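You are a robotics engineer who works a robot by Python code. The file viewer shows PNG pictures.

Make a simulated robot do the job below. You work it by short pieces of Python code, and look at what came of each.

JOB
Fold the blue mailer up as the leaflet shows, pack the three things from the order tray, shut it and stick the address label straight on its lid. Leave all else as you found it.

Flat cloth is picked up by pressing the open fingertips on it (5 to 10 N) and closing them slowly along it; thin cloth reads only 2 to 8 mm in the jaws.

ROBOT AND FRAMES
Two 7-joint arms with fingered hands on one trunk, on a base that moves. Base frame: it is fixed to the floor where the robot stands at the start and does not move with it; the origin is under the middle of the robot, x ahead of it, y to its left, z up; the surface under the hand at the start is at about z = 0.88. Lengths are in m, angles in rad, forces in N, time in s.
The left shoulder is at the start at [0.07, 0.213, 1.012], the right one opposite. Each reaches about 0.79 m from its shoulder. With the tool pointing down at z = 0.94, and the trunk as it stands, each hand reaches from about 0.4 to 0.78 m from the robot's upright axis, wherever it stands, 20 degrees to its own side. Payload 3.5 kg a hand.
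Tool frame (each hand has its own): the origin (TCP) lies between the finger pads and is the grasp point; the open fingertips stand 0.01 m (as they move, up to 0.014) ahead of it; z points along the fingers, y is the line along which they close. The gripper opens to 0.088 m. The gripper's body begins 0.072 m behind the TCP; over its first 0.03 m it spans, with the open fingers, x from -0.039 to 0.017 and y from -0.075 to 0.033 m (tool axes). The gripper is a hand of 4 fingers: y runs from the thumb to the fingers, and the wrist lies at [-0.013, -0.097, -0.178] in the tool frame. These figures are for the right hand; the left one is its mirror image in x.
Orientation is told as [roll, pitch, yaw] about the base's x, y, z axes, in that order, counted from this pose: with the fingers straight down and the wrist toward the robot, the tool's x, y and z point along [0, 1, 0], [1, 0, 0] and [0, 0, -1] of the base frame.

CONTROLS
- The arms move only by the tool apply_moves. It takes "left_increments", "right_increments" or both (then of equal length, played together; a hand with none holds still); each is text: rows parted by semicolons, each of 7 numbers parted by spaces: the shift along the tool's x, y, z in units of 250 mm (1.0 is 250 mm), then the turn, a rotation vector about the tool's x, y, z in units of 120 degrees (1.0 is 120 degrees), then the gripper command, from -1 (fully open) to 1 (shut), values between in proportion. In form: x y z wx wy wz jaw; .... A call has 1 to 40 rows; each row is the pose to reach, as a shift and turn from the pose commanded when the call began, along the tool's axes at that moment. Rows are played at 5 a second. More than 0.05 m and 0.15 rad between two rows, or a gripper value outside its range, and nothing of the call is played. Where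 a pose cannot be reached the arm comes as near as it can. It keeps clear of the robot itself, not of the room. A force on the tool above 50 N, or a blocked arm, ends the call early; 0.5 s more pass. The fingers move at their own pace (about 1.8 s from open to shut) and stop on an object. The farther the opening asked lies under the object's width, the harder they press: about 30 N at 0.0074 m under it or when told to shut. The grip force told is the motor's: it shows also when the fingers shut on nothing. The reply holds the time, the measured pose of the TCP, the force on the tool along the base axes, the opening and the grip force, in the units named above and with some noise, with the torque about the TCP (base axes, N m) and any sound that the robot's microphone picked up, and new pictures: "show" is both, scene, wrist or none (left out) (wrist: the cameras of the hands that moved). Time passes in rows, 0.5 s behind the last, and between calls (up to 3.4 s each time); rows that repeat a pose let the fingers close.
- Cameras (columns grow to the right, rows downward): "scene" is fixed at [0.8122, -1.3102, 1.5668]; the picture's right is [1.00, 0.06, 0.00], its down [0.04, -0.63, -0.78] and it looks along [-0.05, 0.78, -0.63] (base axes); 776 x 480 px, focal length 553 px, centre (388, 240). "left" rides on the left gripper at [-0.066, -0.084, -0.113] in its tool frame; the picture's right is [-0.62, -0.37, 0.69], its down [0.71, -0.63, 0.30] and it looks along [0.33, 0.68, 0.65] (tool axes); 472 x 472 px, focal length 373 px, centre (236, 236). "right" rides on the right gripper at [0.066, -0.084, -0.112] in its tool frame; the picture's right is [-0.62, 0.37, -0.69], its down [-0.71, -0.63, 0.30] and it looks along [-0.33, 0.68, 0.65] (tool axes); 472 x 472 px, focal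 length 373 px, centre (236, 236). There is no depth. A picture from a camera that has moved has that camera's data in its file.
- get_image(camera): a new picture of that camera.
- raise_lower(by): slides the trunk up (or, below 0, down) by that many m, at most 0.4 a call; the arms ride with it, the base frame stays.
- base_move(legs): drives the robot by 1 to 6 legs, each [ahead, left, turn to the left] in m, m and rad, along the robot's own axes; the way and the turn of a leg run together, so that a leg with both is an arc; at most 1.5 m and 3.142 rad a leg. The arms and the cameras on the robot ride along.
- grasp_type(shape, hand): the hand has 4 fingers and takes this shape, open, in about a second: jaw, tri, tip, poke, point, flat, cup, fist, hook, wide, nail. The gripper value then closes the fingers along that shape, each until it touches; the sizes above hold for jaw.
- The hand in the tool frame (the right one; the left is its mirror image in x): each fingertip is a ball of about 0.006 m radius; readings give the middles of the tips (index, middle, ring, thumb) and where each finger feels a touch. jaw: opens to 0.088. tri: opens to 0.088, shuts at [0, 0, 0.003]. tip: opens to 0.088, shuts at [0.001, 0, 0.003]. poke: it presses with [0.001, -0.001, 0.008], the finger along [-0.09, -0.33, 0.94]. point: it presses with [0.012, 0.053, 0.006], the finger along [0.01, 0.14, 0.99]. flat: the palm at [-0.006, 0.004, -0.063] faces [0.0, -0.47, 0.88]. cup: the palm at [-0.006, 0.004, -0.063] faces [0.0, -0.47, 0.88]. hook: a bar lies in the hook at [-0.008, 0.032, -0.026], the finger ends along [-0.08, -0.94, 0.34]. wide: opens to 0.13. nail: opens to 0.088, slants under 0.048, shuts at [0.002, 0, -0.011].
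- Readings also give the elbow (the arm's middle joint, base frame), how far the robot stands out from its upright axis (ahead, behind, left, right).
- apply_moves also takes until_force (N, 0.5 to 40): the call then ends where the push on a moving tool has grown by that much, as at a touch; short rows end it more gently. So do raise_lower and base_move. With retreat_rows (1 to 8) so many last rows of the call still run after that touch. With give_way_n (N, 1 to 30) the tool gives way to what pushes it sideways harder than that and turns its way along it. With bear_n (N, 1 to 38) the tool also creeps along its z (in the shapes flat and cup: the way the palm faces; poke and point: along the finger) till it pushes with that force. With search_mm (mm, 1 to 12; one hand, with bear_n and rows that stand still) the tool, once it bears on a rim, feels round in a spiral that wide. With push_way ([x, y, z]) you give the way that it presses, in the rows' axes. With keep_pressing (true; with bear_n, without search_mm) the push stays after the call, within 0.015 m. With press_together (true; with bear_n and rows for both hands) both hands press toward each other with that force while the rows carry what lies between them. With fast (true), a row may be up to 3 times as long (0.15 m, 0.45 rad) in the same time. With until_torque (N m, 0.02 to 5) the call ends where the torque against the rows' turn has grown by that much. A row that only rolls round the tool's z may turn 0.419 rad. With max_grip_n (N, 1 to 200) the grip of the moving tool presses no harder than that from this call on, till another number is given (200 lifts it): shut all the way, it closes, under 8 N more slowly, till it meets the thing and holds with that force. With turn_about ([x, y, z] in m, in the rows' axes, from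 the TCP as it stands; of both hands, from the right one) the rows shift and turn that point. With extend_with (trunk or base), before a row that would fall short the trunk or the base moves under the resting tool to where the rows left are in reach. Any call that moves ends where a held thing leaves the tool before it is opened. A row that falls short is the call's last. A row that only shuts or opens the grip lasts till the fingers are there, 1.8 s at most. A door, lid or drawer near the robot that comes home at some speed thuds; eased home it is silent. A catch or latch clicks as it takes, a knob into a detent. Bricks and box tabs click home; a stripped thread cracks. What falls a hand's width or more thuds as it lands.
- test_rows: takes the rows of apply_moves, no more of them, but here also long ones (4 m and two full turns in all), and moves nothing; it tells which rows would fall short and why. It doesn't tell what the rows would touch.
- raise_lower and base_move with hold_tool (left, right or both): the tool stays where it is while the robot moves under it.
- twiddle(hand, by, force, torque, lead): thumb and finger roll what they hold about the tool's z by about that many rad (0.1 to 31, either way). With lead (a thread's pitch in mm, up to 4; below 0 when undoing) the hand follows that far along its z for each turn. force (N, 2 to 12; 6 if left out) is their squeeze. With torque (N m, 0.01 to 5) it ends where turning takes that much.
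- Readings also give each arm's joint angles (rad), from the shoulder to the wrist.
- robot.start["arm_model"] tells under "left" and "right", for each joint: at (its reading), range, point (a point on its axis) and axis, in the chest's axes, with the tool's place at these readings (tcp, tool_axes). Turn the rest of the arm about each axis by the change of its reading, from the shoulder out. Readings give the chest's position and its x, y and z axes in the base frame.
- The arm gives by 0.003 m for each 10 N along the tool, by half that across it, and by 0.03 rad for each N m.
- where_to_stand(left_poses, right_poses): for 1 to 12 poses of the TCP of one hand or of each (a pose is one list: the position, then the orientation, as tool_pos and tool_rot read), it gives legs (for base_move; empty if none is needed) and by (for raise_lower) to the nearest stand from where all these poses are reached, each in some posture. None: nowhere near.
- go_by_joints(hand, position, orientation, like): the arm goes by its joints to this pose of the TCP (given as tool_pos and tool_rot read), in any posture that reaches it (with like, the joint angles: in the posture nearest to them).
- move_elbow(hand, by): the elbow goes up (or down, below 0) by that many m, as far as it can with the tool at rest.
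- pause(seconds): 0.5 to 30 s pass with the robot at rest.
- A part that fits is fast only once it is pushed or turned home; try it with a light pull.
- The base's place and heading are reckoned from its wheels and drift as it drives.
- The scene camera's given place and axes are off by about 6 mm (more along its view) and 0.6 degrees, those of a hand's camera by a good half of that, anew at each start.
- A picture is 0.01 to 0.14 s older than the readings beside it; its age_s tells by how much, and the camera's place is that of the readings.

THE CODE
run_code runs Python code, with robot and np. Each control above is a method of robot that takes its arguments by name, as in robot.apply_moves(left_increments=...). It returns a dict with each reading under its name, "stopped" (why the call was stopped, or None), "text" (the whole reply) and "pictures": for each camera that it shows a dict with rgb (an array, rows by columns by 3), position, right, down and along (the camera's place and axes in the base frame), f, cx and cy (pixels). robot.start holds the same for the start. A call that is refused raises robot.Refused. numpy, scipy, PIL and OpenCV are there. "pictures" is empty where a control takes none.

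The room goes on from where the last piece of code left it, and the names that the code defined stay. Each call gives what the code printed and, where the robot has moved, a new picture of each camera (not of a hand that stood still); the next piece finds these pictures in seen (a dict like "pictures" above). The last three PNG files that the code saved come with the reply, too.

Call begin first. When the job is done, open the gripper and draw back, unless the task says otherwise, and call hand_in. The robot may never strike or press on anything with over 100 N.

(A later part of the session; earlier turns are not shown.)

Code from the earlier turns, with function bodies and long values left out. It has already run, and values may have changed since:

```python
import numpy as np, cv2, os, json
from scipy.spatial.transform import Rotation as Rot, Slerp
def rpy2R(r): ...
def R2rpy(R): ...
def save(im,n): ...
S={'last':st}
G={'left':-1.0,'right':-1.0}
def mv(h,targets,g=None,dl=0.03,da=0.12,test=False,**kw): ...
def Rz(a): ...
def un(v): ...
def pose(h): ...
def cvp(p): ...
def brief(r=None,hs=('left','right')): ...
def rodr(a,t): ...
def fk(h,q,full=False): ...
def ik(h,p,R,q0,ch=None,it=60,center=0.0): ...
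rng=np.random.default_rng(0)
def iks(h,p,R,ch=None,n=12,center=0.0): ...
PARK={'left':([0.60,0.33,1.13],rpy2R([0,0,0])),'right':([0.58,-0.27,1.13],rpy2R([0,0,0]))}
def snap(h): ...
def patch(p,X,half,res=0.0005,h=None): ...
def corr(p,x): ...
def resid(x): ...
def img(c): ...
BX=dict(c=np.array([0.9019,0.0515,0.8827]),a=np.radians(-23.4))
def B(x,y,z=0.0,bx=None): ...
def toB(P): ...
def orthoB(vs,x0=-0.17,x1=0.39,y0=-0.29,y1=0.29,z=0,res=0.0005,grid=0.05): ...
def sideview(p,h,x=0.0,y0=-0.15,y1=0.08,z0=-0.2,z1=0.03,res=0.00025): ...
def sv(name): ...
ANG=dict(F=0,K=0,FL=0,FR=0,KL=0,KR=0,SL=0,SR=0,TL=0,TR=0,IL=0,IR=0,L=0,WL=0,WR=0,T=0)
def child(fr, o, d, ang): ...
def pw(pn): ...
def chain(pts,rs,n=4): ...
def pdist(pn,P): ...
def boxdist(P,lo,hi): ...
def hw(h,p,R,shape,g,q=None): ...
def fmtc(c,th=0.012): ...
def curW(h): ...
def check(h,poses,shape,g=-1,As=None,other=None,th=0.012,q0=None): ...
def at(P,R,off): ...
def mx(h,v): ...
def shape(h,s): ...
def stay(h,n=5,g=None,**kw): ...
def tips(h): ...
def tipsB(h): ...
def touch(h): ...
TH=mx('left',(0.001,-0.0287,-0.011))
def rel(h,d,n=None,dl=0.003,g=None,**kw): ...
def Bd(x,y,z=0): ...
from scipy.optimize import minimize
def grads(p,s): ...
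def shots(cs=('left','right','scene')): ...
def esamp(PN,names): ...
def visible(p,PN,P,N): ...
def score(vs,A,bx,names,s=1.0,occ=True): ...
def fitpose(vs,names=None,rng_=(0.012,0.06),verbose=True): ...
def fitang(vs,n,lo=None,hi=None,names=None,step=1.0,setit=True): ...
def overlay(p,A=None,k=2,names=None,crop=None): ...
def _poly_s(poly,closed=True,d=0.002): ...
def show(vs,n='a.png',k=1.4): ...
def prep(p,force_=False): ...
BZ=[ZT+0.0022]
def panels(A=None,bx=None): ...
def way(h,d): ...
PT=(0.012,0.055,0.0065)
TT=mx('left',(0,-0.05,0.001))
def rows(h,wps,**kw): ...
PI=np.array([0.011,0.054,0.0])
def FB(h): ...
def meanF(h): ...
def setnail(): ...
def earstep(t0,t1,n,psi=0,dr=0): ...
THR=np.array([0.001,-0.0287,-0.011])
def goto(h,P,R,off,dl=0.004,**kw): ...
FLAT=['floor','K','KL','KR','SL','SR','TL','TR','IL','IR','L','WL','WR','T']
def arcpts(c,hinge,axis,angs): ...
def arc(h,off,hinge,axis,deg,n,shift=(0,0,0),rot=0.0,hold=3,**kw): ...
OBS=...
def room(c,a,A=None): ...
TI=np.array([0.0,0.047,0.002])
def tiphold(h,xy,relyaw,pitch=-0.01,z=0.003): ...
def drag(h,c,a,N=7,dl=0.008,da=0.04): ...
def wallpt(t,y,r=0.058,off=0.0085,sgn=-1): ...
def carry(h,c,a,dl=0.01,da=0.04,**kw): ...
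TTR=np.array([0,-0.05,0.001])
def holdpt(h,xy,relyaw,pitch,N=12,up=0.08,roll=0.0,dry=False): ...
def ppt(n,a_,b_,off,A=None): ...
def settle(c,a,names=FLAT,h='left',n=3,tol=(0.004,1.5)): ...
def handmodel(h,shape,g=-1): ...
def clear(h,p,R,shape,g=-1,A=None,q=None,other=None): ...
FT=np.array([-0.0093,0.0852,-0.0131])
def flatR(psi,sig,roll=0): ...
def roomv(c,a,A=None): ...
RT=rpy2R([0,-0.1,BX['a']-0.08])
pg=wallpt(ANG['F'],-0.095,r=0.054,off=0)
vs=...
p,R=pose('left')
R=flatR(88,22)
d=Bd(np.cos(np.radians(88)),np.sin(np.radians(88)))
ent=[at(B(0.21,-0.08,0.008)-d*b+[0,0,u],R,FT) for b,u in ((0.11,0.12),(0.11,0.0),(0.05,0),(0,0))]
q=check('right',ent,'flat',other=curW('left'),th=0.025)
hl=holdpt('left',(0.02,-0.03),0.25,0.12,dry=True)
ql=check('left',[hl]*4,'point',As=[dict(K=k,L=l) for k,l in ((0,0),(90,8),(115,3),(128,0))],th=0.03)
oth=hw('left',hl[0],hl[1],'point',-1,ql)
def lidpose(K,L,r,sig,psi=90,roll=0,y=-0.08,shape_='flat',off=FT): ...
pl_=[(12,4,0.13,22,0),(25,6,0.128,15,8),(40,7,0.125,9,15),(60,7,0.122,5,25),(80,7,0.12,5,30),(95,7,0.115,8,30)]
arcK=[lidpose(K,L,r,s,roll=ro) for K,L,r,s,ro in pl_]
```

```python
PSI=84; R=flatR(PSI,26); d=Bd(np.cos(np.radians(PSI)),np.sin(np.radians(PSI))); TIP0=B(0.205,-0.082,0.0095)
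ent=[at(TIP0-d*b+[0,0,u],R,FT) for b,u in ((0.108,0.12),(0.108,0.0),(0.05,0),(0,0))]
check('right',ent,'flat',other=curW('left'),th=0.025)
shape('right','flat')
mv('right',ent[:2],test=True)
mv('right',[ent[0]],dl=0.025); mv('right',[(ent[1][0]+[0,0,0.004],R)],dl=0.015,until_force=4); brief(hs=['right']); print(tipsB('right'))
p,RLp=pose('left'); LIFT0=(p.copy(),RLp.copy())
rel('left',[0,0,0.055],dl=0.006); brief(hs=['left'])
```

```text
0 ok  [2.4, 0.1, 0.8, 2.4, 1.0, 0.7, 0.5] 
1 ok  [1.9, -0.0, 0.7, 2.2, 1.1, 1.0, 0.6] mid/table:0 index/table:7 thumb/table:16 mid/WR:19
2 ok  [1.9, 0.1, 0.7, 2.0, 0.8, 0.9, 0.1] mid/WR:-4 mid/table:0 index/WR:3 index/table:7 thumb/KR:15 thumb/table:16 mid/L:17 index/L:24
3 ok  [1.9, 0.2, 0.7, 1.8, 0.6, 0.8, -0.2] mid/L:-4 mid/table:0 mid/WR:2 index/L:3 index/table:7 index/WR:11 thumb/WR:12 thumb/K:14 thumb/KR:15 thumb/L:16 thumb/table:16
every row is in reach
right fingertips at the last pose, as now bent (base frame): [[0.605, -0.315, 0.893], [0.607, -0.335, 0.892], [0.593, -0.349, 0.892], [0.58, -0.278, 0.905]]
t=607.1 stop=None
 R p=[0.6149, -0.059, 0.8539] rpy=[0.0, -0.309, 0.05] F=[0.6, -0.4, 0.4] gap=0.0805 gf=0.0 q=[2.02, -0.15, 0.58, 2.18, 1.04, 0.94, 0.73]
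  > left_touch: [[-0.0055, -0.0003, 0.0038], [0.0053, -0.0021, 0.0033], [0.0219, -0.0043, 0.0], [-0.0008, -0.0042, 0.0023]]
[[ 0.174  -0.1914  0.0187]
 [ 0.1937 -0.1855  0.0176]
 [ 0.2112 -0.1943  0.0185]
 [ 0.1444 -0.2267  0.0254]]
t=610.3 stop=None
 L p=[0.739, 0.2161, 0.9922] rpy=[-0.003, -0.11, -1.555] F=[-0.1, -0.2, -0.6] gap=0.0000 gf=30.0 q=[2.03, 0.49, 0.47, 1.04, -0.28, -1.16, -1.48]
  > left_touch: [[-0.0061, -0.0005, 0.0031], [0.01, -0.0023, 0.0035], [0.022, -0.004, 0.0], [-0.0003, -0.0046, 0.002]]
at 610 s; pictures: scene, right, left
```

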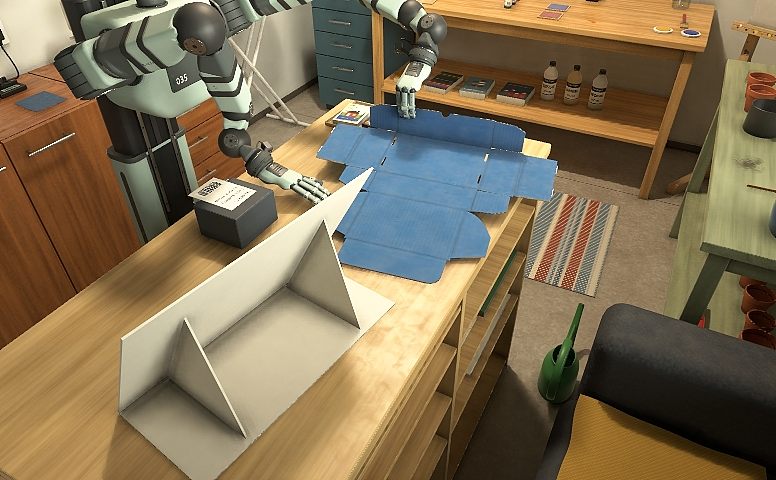

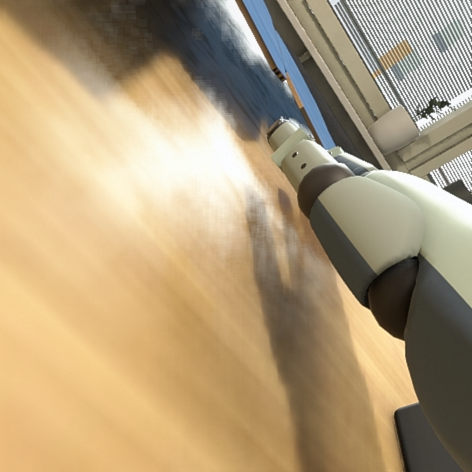

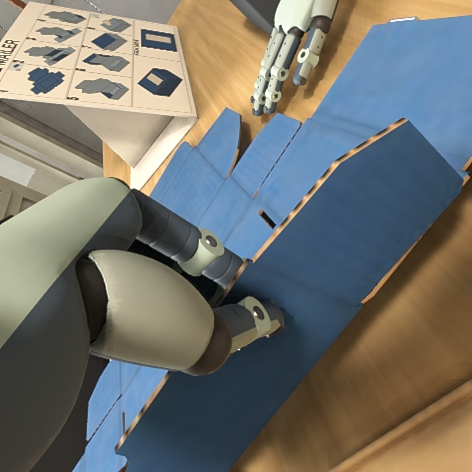

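```python
def fit6(vs,x0,names,angs=(),a0=(),sc=None):
    def mk(x):
        return dict(c=BX['c']+[x[0],x[1],0],a=BX['a'],z=BZ[0]+x[2],R=Rz(BX['a']+x[3]*5)@Rot.from_rotvec([x[4]*5,x[5]*5,0]).as_matrix()),{n:a0[i]+x[6+i]*600 for i,n in enumerate(angs)}
    x=np.r_[x0,np.zeros(len(angs))]; n=len(x)
    f=lambda x,s:-score(vs,mk(x)[1],mk(x)[0],names,s,s<3)
    st_=sorted([x]+[x+rng.normal(0,0.005,n) for i in range(150)],key=lambda x:f(x,5.0))[:2]; best=None
    for x in st_:
        for s,d in ((5.0,0.006),(2.5,0.003),(1.2,0.0015)):
            o=minimize(f,x,args=(s,),method='Nelder-Mead',options=dict(initial_simplex=np.vstack([x,x+np.eye(n)*d]),maxfev=260)); x=o.x
        if best is None or o.fun<best.fun: best=o
    return mk(best.x),best
vs=shots()
(bx6,A6),o=fit6(vs,[0,0,0.04,0,-0.008,0.025],FLAT+['F'],('K','SR'),(0,-3)); print(np.round(o.x,4),-o.fun,A6)
sv_=dict(BX); BX.update(bx6); sa=dict(ANG); ANG.update(A6); show(vs); PN=panels(); BX.clear(); BX.update(sv_); ANG.update(sa)
for n in ('WR','KR','IR','T'): print(n,np.round([toB(p) for p in pw(PN[n])],3).tolist())
```

```text
[-0.0015  0.0039  0.0436  0.0035 -0.0086  0.0193 -0.0009  0.0026] 896.5505086102153 {'K': np.float64(-0.5646232658218432), 'SR': np.float64(-1.4131392475050408)}
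WR [[0.149, -0.106, 0.035], [0.155, -0.126, 0.036], [0.172, -0.146, 0.035], [0.214, -0.169, 0.031], [0.269, -0.169, 0.025], [0.291, -0.104, 0.02]]
KR [[0.076, -0.116, 0.044], [0.079, -0.186, 0.047], [0.128, -0.186, 0.041], [0.143, -0.161, 0.039], [0.144, -0.115, 0.036]]
IR [[-0.073, -0.199, 0.06], [-0.071, -0.27, 0.061], [0.072, -0.268, 0.047], [0.072, -0.197, 0.046]]
T [[0.297, -0.099, 0.019], [0.348, -0.098, 0.014], [0.359, -0.093, 0.013], [0.363, -0.082, 0.012], [0.36, 0.092, 0.004], [0.355, 0.102, 0.004], [0.344, 0.107, 0.005], [0.293, 0.106, 0.011]]
at 610 s; pictures: a.png
```

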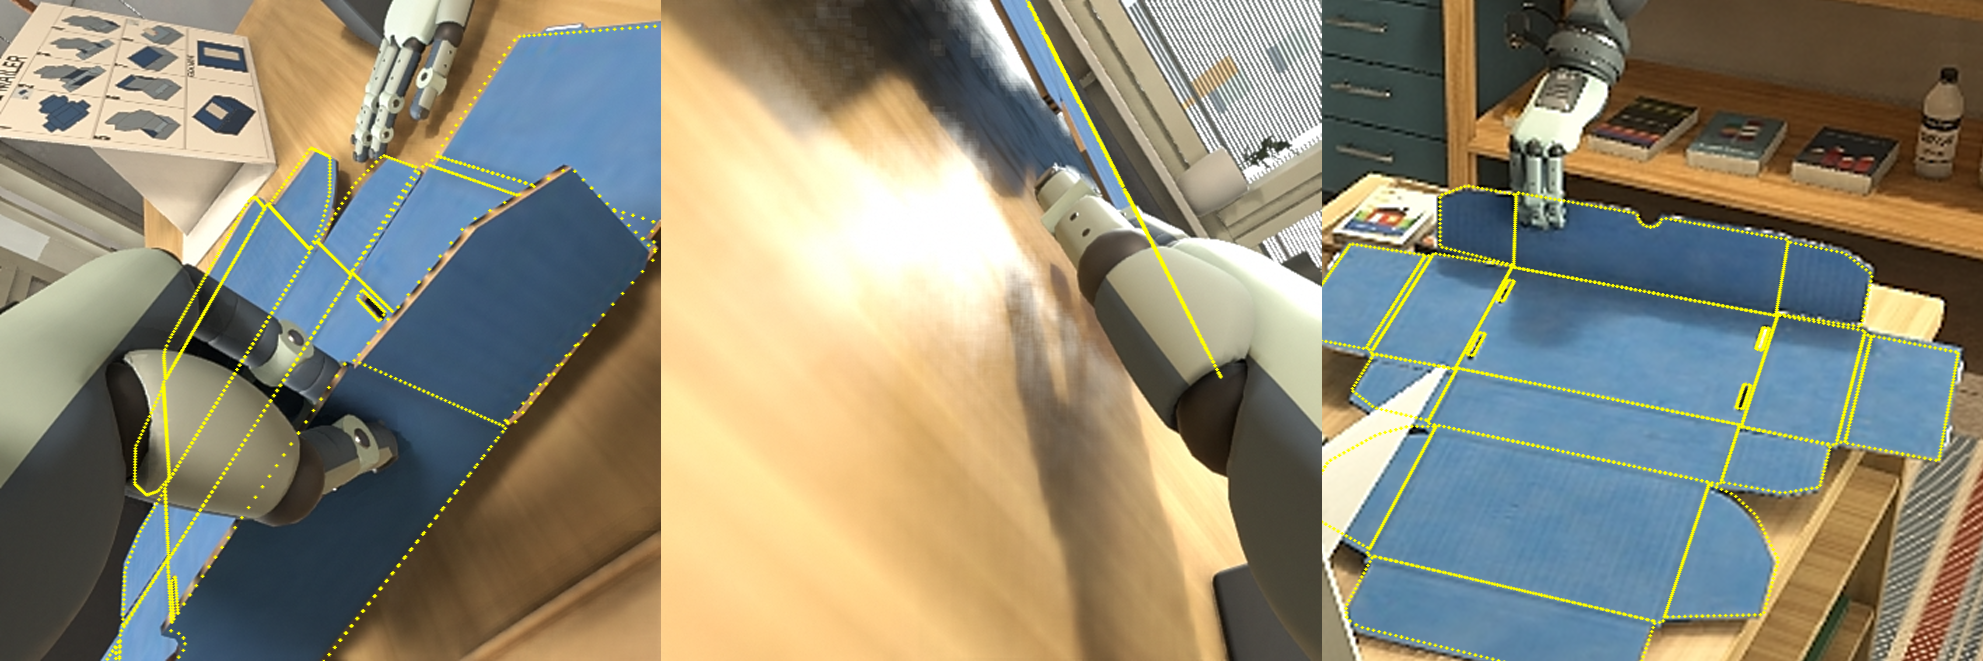

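```python
print(S['last']['right_fingertips'])
rel('left',Bd(0.004,0,0.03),dl=0.006)
rel('right',[0,0,0.0095-tipsB('right')[:3,2].min()],dl=0.003,until_force=3); print(tipsB('right'))
r=rel('right',d*0.104,dl=0.005,until_force=4); brief(); print(tipsB('right'))
```

```text
[[0.0095, 0.0816, -0.021], [-0.0094, 0.0889, -0.0175], [-0.0278, 0.0827, -0.0204], [0.0351, 0.0471, -0.039]]
[[ 0.1745 -0.1939  0.0115]
 [ 0.1941 -0.1879  0.0104]
 [ 0.2117 -0.1966  0.0113]
 [ 0.1449 -0.2293  0.018 ]]
t=617.7 stop=None
 L p=[0.7373, 0.2116, 1.0212] rpy=[-0.005, -0.109, -1.551] F=[-0.0, 0.9, -0.5] gap=0.0000 gf=30.3 q=[2.08, 0.48, 0.48, 1.04, -0.27, -1.2, -1.44]
 R p=[0.7167, -0.0531, 0.8489] rpy=[0.002, -0.318, 0.05] F=[-0.3, 0.2, -0.9] gap=0.0805 gf=0.0 q=[2.02, -0.09, 0.42, 1.83, 0.51, 0.75, 0.2]
  > left_touch: [[-0.006, 0.001, 0.0027], [0.0081, -0.0041, 0.0034], [0.0222, -0.0045, -0.0005], [0.0003, -0.0034, 0.0023]]
  > right_touch: [-, -, [-0.0271, 0.0354, -0.0695], -]
[[ 0.1844 -0.0904  0.0144]
 [ 0.204  -0.0845  0.0133]
 [ 0.2217 -0.0945  0.0145]
 [ 0.1548 -0.1258  0.0207]]
at 618 s; pictures: scene, right, left
```

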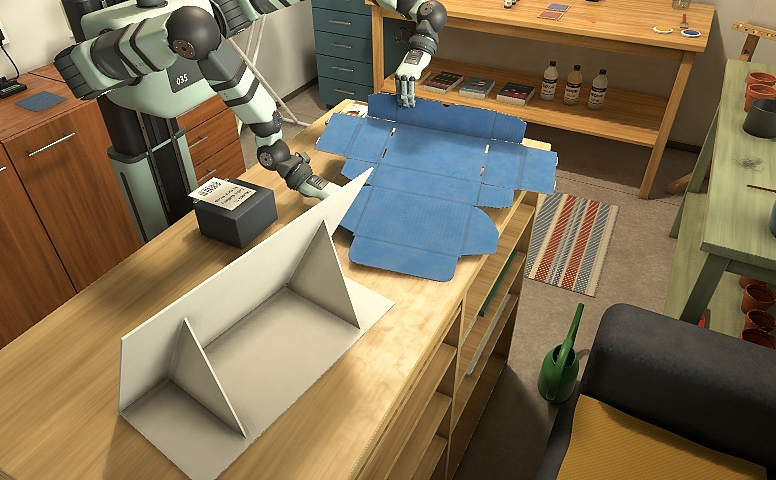

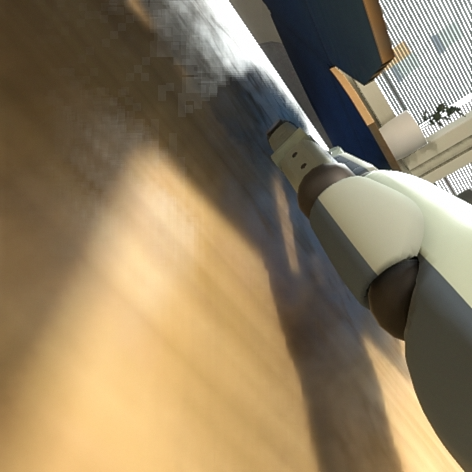

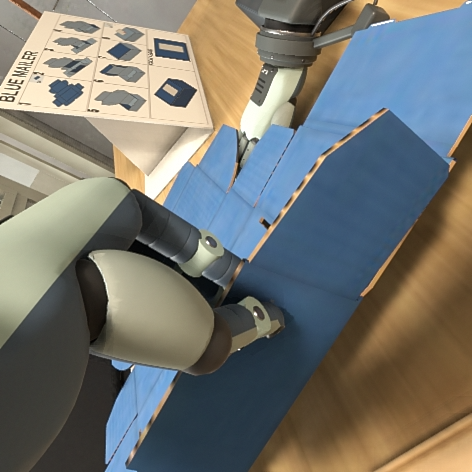

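```python
print(np.round([np.r_[toB(s[:3]),s[3]] for s in curW('right')['cam']],3))
vs=shots()
(bx6,A6),o=fit6(vs,[0.002,0.004,0.067,0.0035,-0.018,0.028],FLAT+['F'],('K','SR'),(0,-2)); print(np.round(o.x,4),-o.fun,A6)
sv_=dict(BX); BX.update(bx6); sa=dict(ANG); ANG.update(A6); show(vs); PN=panels(); BX.clear(); BX.update(sv_); ANG.update(sa)
for n in ('WR','IR','T'): print(n,np.round([toB(p) for p in pw(PN[n])],3).tolist())
```

```text
[[ 0.156 -0.258  0.061  0.008]
 [ 0.138 -0.265  0.059  0.01 ]
 [ 0.121 -0.272  0.056  0.012]
 [ 0.103 -0.279  0.054  0.014]
 [ 0.1   -0.282  0.056  0.015]
 [ 0.097 -0.286  0.057  0.015]
 [ 0.094 -0.29   0.059  0.016]]
[-0.0008  0.0045  0.0596  0.0156 -0.0154  0.0308  0.0002  0.0039] 713.3365200246423 {'K': np.float64(0.09161028785508578), 'SR': np.float64(0.36926915730615084)}
WR [[0.154, -0.097, 0.047], [0.161, -0.116, 0.048], [0.18, -0.135, 0.047], [0.222, -0.156, 0.043], [0.277, -0.152, 0.034], [0.295, -0.086, 0.026]]
IR [[-0.06, -0.201, 0.089], [-0.053, -0.271, 0.095], [0.089, -0.261, 0.073], [0.084, -0.191, 0.067]]
T [[0.3, -0.081, 0.024], [0.352, -0.077, 0.016], [0.362, -0.072, 0.014], [0.365, -0.06, 0.013], [0.35, 0.113, -0.0], [0.346, 0.123, -0.001], [0.334, 0.127, 0.001], [0.283, 0.124, 0.009]]
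at 618 s; pictures: a.png
```

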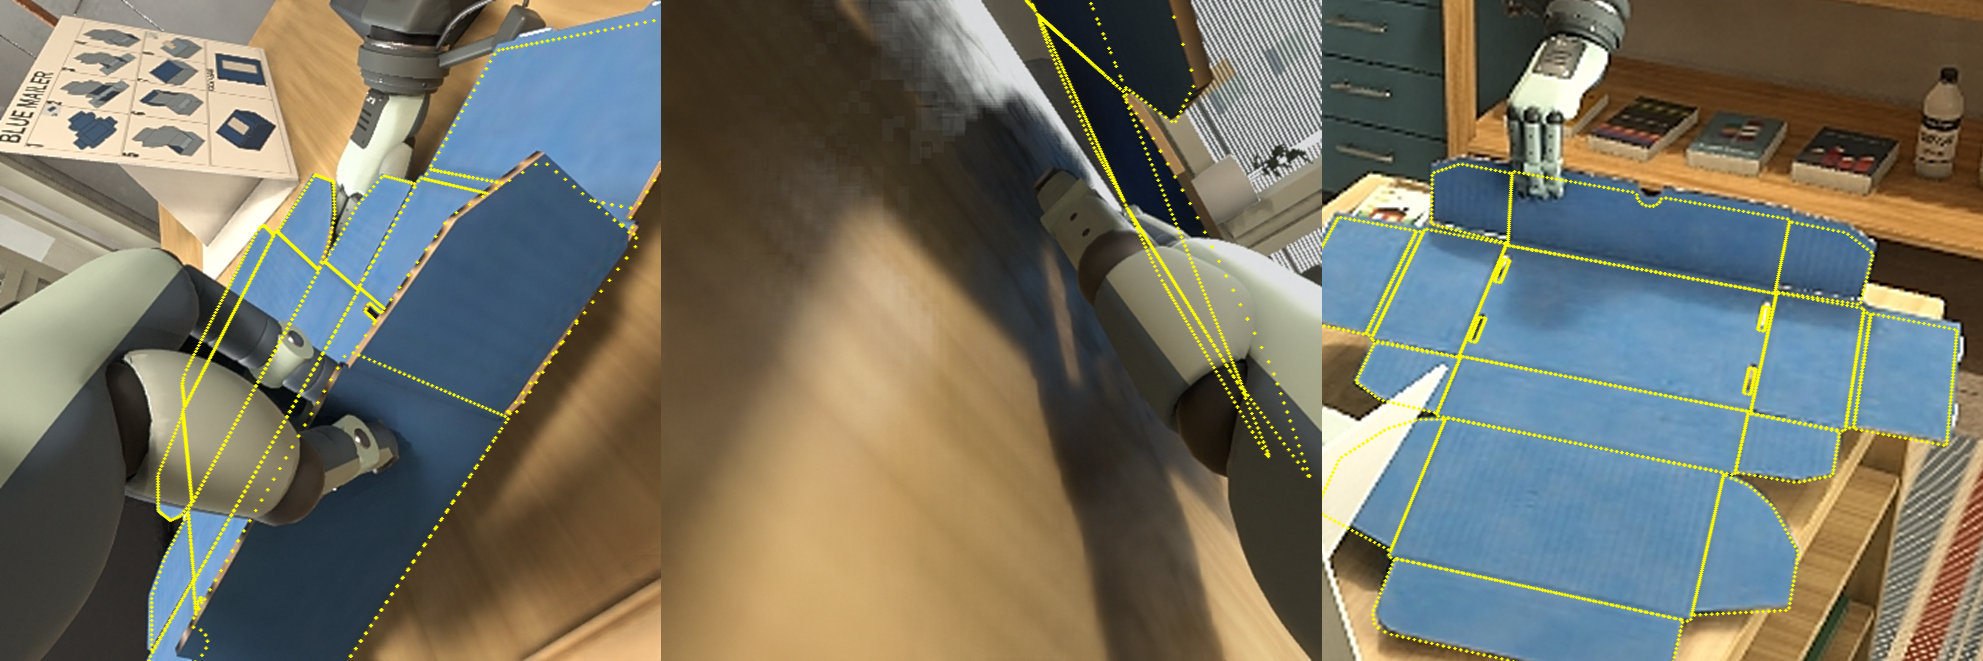

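```python
rel('right',Bd(0.005,0,0),dl=0.003)
p,R=pose('left')
r=mv('left',[(LIFT0[0]+Bd(-0.004,0,0.002),R)],dl=0.005,until_force=3); brief()
stay('left',8,g=0.0,max_grip_n=200); print(touch('left'))
rel('left',[0,0,0.05],dl=0.012); shape('left','point')
vs=shots()
(bx6,A6),o=fit6(vs,[0.0,0.0,0.011,0.01,0,-0.026],FLAT+['F'],('K','WR'),(0,5)); print(np.round(o.x,4),-o.fun,A6)
sv_=dict(BX); BX.update(bx6); sa=dict(ANG); ANG.update(A6); show(vs); PN=panels(); BX.clear(); BX.update(sv_); ANG.update(sa)
for n in ('floor','WR'): print(n,np.round([toB(p) for p in pw(PN[n])],3).tolist())
```

```text
t=622.5 stop=None
 L p=[0.7412, 0.2212, 0.9397] rpy=[-0.001, -0.107, -1.548] F=[0.2, -0.1, 0.4] gap=0.0000 gf=30.2 q=[1.92, 0.48, 0.45, 1.0, -0.32, -1.11, -1.51]
 R p=[0.7165, -0.0591, 0.8483] rpy=[-0.001, -0.317, 0.051] F=[0.1, 1.0, 0.3] gap=0.0805 gf=0.0 q=[2.02, -0.08, 0.41, 1.83, 0.49, 0.75, 0.18]
  > left_touch: [[-0.006, 0.0004, 0.0041], [0.008, -0.0026, 0.0034], [0.022, -0.0047, -0.0011], [0.0001, -0.0043, 0.0016]]
  > right_touch: [-, [-0.0082, 0.0367, -0.0694], -, -]
None
[ 0.0049  0.0095  0.0141  0.0098 -0.0136 -0.0216 -0.0006 -0.0081] 813.0423644683971 {'K': np.float64(-0.33649891886004507), 'WR': np.float64(0.15379094807910665)}
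floor [[-0.079, -0.115, 0.016], [0.073, -0.107, 0.033], [0.062, 0.128, 0.017], [-0.09, 0.119, 0.0]]
WR [[0.147, -0.093, 0.04], [0.154, -0.113, 0.042], [0.171, -0.132, 0.045], [0.213, -0.154, 0.051], [0.269, -0.151, 0.057], [0.289, -0.086, 0.054]]
at 629 s; pictures: scene, right, left, a.png
```

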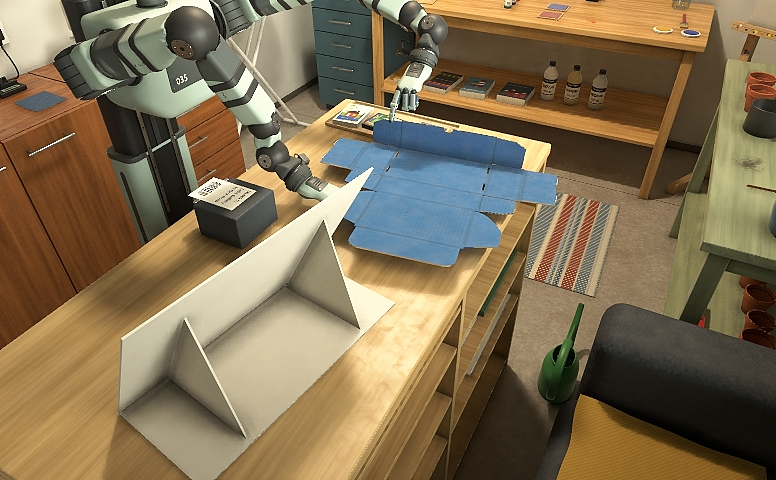

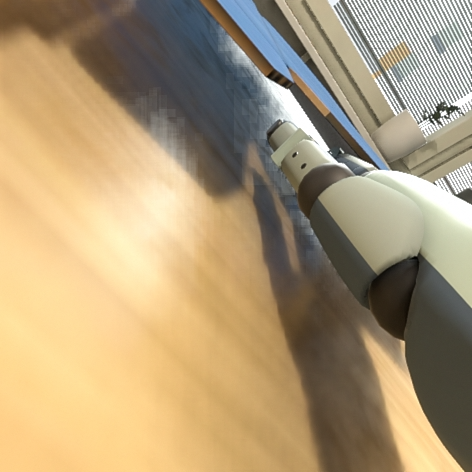

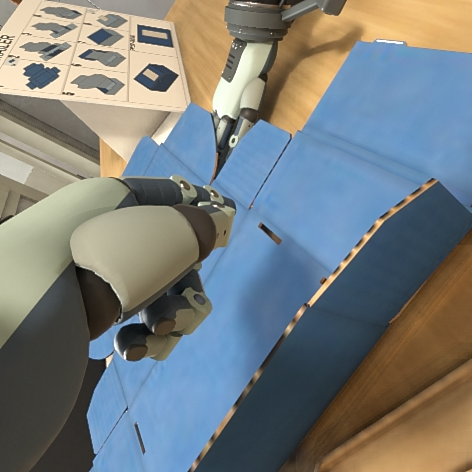

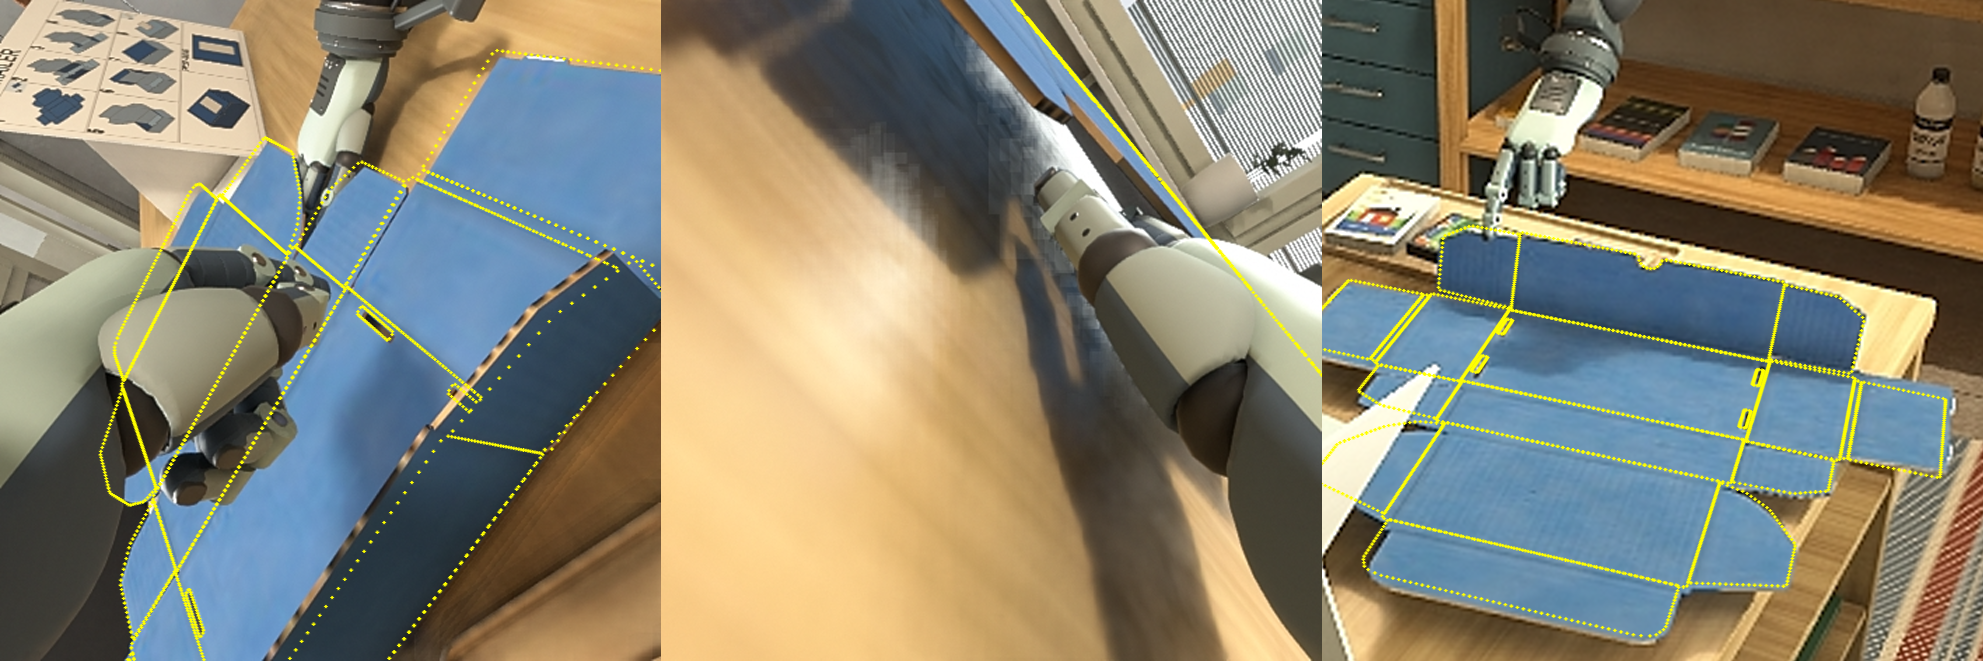

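```python
BX['c']=B(-0.008,0.006); BX['a']+=0.049
hl=holdpt('left',(0.02,-0.035),0.25,0.10,dry=True)
check('left',[hl],'point',other=curW('right'),th=0.03)
mv('left',[(hl[0]+[0,0,0.10],hl[1])],dl=0.02); mv('left',[(hl[0]+[0,0,0.028],hl[1])],dl=0.012)
r=mv('left',[(hl[0]+[0,0,0.002],hl[1])],dl=0.003); print(FB('left'),FB('right'))
stay('left',14,bear_n=17,keep_pressing=True); print(tipsB('left')[0],meanF('left'),meanF('right'),touch('right'))
FL2=['floor','SL','SR','TL','TR','IL','IR','F','FL','FR']
vs=shots(); fitpose(vs,FL2,rng_=(0.008,0.05)); fitang(vs,'K',0,30,names=['K','KL','KR','L','T']); fitang(vs,'L',-10,20,names=['L','T','WL']); fitang(vs,'WR',-5,40); fitang(vs,'KR',-5,30); show(vs); print(tipsB('right'))
```

```text
0 ok  [1.8, 0.2, 0.4, 0.7, -0.1, -0.9, -1.2] index/floor:-2 index/table:2 thumb/F:20 palm/F:22 thumb/floor:23 thumb/table:27 mid/floor:28
[0.5 0.6 2.8] [-0.7 -0.2 -2. ]
[ 0.0202 -0.0338  0.0068] [-2.7 -0.7 13. ] [ 0.4  0.  -1.9] right_touch: [[0.0104, 0.048, -0.0585], -, -, -]
box [0.8545 0.1655 0.88  ] a=-77.58 score 323
K=14.0 (243/104); L=0.2 (258/115); WR=12.8 (20/13); KR=-1.0 (26/14); [[ 0.1909 -0.1115  0.0138]
 [ 0.2111 -0.1058  0.0078]
 [ 0.2267 -0.117   0.0104]
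 [ 0.1598 -0.1444  0.0205]]
at 638 s; pictures: scene, right, left, a.png
```

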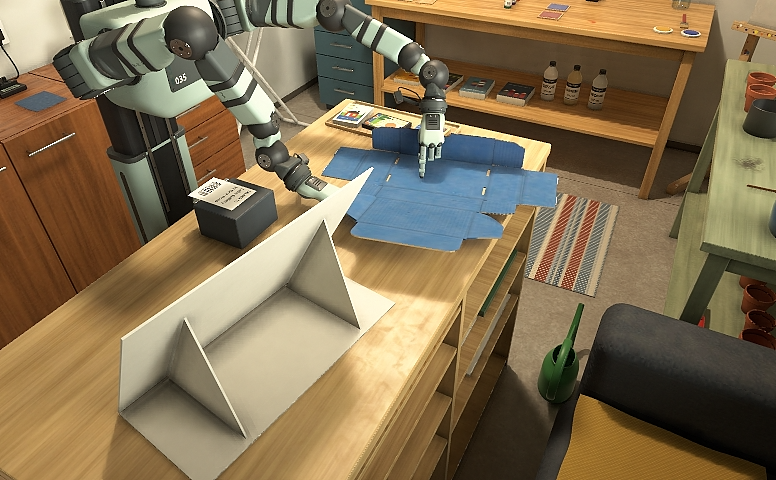

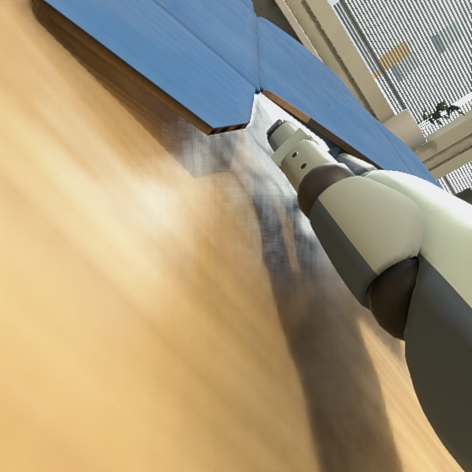

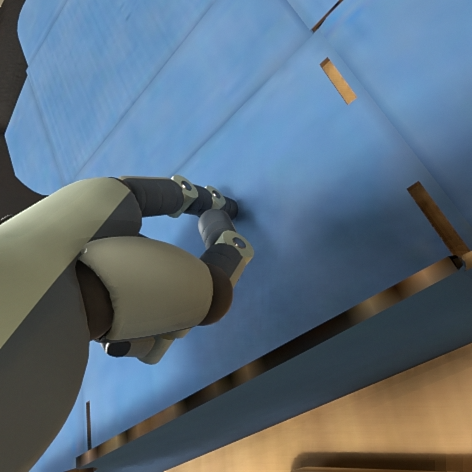

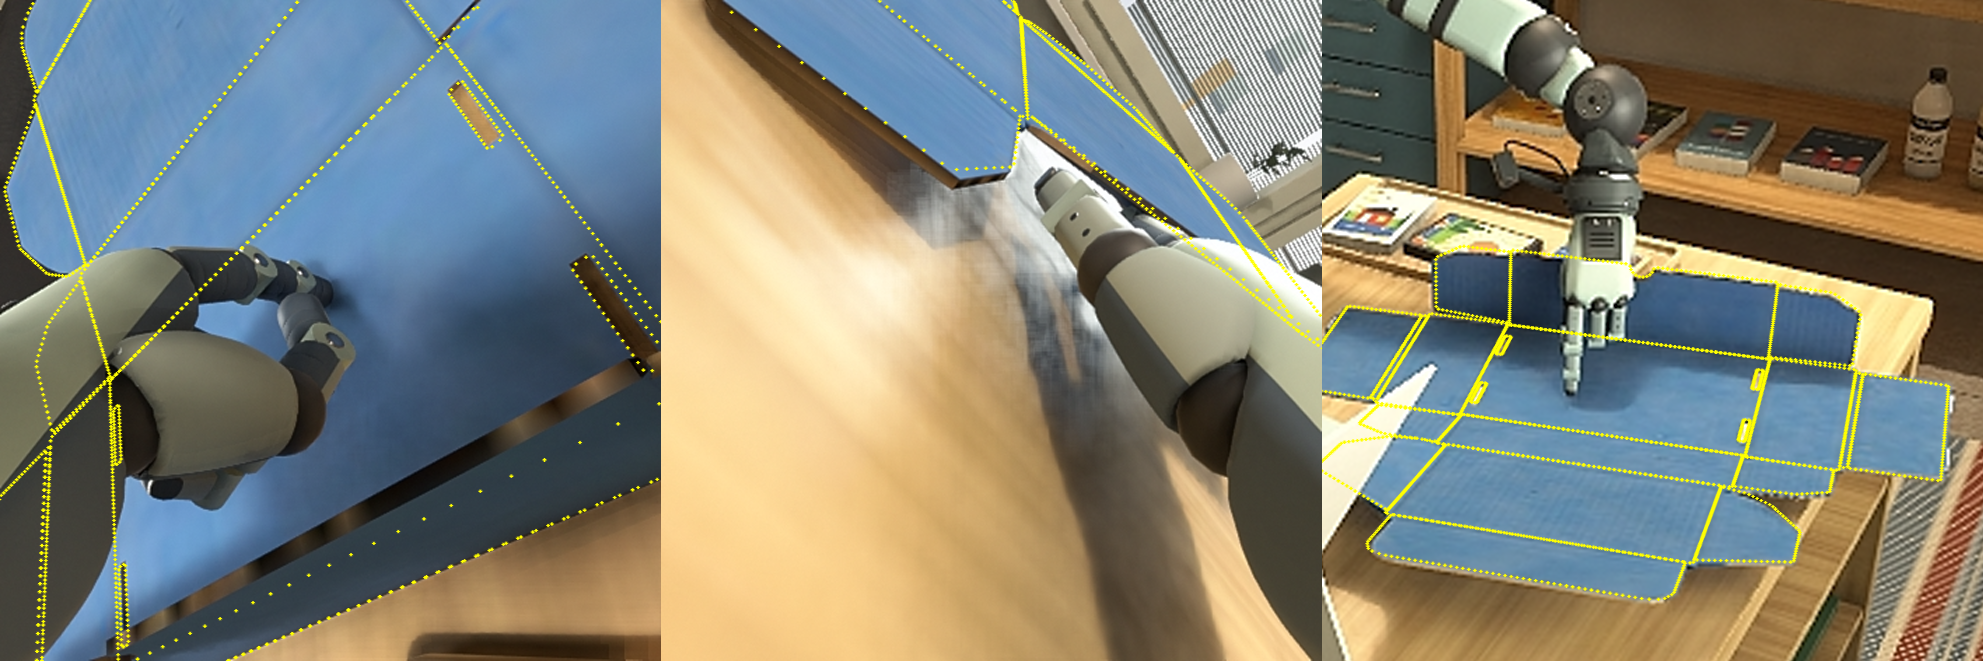

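```python
import inspect
print(OBS, PARK, PT, PI, TH, THR, TT, TTR, TI, FT, G)
vs=shots(); show(vs)
```

```text
{'tray': ([0.47, 0.25, 0.8], [0.812, 0.41, 0.893]), 'things': ([0.49, 0.268, 0.8], [0.795, 0.4, 0.906]), 'disp': ([0.478, -0.268, 0.8], [0.622, -0.148, 0.953])} {'left': ([0.6, 0.33, 1.13], array([[ 0.,  1.,  0.],
       [ 1.,  0.,  0.],
       [ 0.,  0., -1.]])), 'right': ([0.58, -0.27, 1.13], array([[ 0.,  1.,  0.],
       [ 1.,  0.,  0.],
       [ 0.,  0., -1.]]))} (0.012, 0.055, 0.0065) [0.011 0.054 0.   ] [-0.001  -0.0287 -0.011 ] [ 0.001  -0.0287 -0.011 ] [ 0.    -0.05   0.001] [ 0.    -0.05   0.001] [0.    0.047 0.002] [-0.0093  0.0852 -0.0131] {'left': -1.0, 'right': -1.0}
at 638 s; pictures: a.png
```

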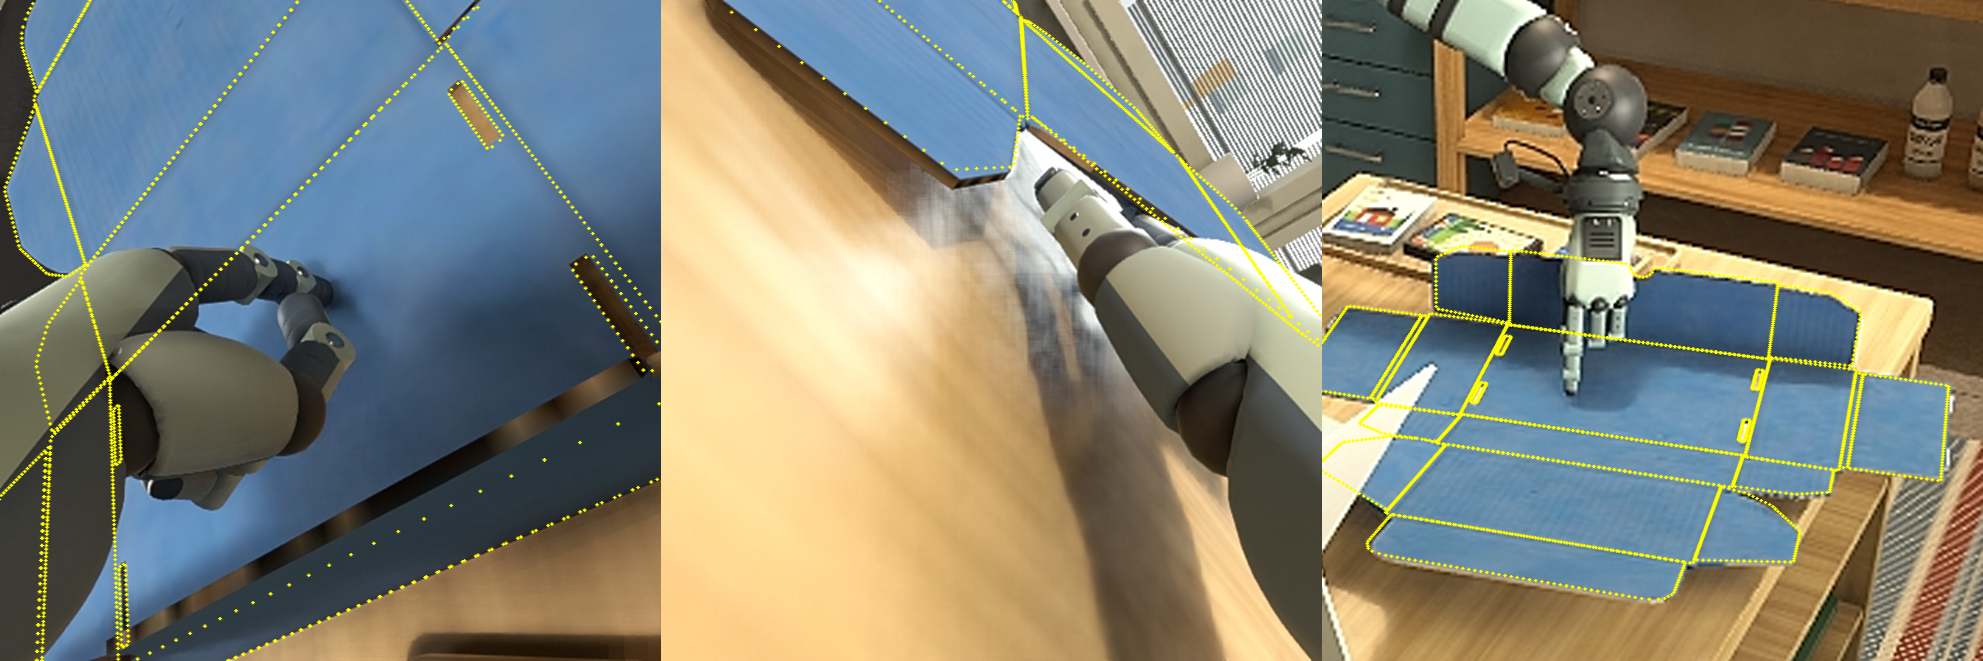

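```python
save(cv2.resize(vs[2]['rgb'],None,fx=2,fy=2,interpolation=cv2.INTER_CUBIC),'b.png')
brief()
PL=[(18,4,.128,20,4),(25,6,.128,15,8),(40,7,.125,9,15),(60,7,.122,5,25),(80,7,.12,5,30),(95,7,.115,8,30)]
ps=[lidpose(K,L,r,s,90,ro) for K,L,r,s,ro in PL]
As=[dict(K=K,L=L,WR=0) for K,L,r,s,ro in PL]
for p,R in ps: print(np.round(p,4),np.round(R2rpy(R),3),np.round(toB(p+R@np.array(FT)),4))
q=check('right',ps,'flat',As=As,other=curW('left'),th=0.02)
for K,L,r,s,ro in PL: print(K,room(BX['c'],np.degrees(BX['a']),dict(K=K,L=L)))
```

```text
t=637.9 stop=None
 L p=[0.8102, 0.1914, 0.8903] rpy=[0.001, 0.062, -1.117] F=[-2.5, 2.7, 15.8] gap=0.0001 gf=0.0 q=[1.74, 0.24, 0.44, 0.7, -0.13, -0.89, -1.21]
 R p=[0.7169, -0.0582, 0.8487] rpy=[0.001, -0.317, 0.049] F=[0.3, -0.7, -1.9] gap=0.0002 gf=0.0 q=[2.02, -0.08, 0.4, 1.82, 0.48, 0.74, 0.18]
  > left_mean force: [-0.11, 2.8, 13.03]
  > left_touch: [[-0.013, 0.0582, 0.0031], -, -, -]
  > right_mean force: [-0.05, -0.37, -1.93]
  > right_touch: [[0.0104, 0.048, -0.0585], -, -, -]
[ 0.7489 -0.0645  0.8514] [-0.076 -0.418  0.248] [ 0.2079 -0.08    0.0185]
[ 0.753  -0.0627  0.8664] [-0.159 -0.501  0.294] [ 0.2029 -0.08    0.0399]
[ 0.7567 -0.0522  0.8915] [-0.316 -0.587  0.396] [ 0.1851 -0.08    0.0715]
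[ 0.7567 -0.0321  0.9201] [-0.54  -0.607  0.546] [ 0.1534 -0.08    0.1019]
[ 0.75   -0.0016  0.9402] [-0.639 -0.576  0.601] [ 0.1168 -0.08    0.1201]
[0.7402 0.0277 0.9448] [-0.62  -0.534  0.565] [ 0.0877 -0.08    0.122 ]
0 ok  [1.9, 0.1, 0.4, 1.7, 0.1, 0.8, -0.4] palm/WR:-12 index/WR:-8 mid/WR:-1 thumb/WR:0 index/L:5 wrist/disp:8 mid/table:10 arm/disp:10 mid/L:11 thumb/L:11 thumb/K:13 index/table:14 thumb/KR:14 thumb/table:16
1 ok  [1.9, 0.2, 0.5, 1.8, 0.2, 0.9, -0.5] palm/WR:-9 index/WR:-7 thumb/WR:-3 mid/WR:2 index/L:3 thumb/L:10 mid/L:11 thumb/K:12 thumb/KR:13 wrist/disp:14 arm/disp:16
2 ok  [1.9, 0.2, 0.5, 1.8, 0.2, 1.1, -0.6] thumb/WR:-7 index/WR:-3 palm/WR:-3 index/L:2 mid/WR:8 thumb/L:10 thumb/K:10 thumb/KR:11 mid/L:12
3 ok  [1.9, 0.2, 0.7, 1.8, 0.4, 1.2, -0.8] thumb/WR:-8 index/WR:-0 index/L:1 palm/WR:2 thumb/K:10 thumb/L:10 thumb/KR:10 mid/WR:12 mid/L:13
4 ok  [1.8, 0.2, 1.0, 1.8, 0.7, 1.2, -0.9] thumb/WR:-6 index/WR:0 index/L:1 palm/WR:2 thumb/L:12 mid/WR:15 thumb/KR:15 mid/L:16 thumb/K:17
5 ok  [1.6, 0.2, 1.3, 1.7, 0.9, 1.3, -1.0] thumb/WR:-4 index/WR:-0 index/L:0 palm/WR:1 thumb/L:15 mid/WR:16 mid/L:17
18 tray/floor 15  things/floor 36  disp/WR 125  stand/T 49
25 tray/floor 15  things/floor 36  disp/WR 130  stand/T 70
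40 tray/floor 15  things/floor 36  disp/WR 152  stand/T 130
60 tray/floor 15  things/floor 36  disp/IR 186  stand/T 222
80 tray/floor 15  things/floor 36  disp/IR 186  stand/KR 289
95 tray/floor 15  things/floor 36  disp/IR 186  stand/SR 292
at 638 s; pictures: b.png
```

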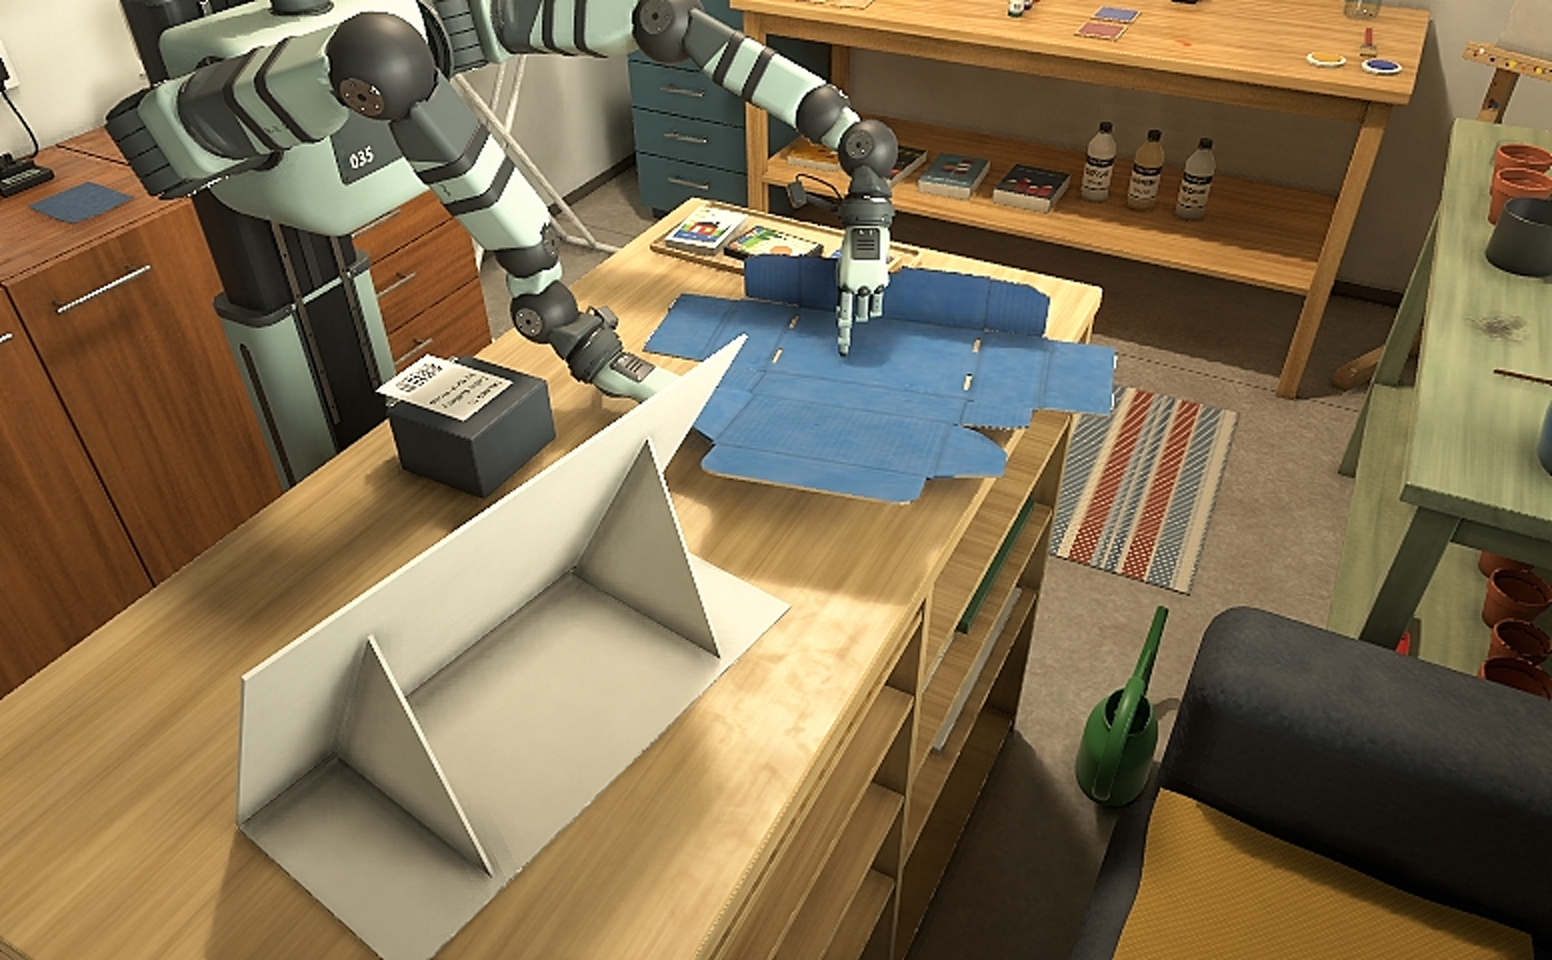

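```python
r=mv('right',ps[:3],dl=0.008,da=0.05); brief(r)
print(tipsB('right'),FB('right'),FB('left'))
vs=shots(); 
ANG.update(K=42,L=5,WR=5)
fitpose(vs,['floor','F','SL','SR','IL','IR'],rng_=(0.006,0.03)) if 'floor' in panels() else print(panels().keys())
fitang(vs,'K',30,60,['K','KL']); fitang(vs,'L',-10,20,['L','T','WL']); fitang(vs,'WR',-5,40); show(vs)
```

```text
t=640.8 stop=None
 L p=[0.8092, 0.1901, 0.8895] rpy=[0.002, 0.061, -1.117] F=[-1.8, 2.6, 16.9] gap=0.0001 gf=0.1 q=[1.74, 0.24, 0.44, 0.71, -0.13, -0.89, -1.21]
 R p=[0.7557, -0.0528, 0.8906] rpy=[-0.314, -0.584, 0.397] F=[0.0, -1.8, -3.3] gap=0.0002 gf=0.0 q=[2.03, -0.15, 0.31, 1.79, 0.38, 1.02, -0.1]
  > left_touch: [[-0.0137, 0.0571, 0.0042], -, -, -]
  > right_touch: [-, -, -, [0.0411, 0.0531, -0.0414]]
[[ 0.1681 -0.0895  0.065 ]
 [ 0.185  -0.0787  0.0711]
 [ 0.2024 -0.088   0.075 ]
 [ 0.1431 -0.1274  0.0603]] [ 1.8 -0.4 -3.3] [-2.9 -1.2 16.9]
box [0.8557 0.166  0.88  ] a=-77.78 score 320
K=41.2 (241/159); L=11.2 (200/142); WR=7.2 (38/19);
at 641 s; pictures: scene, right, a.png
```

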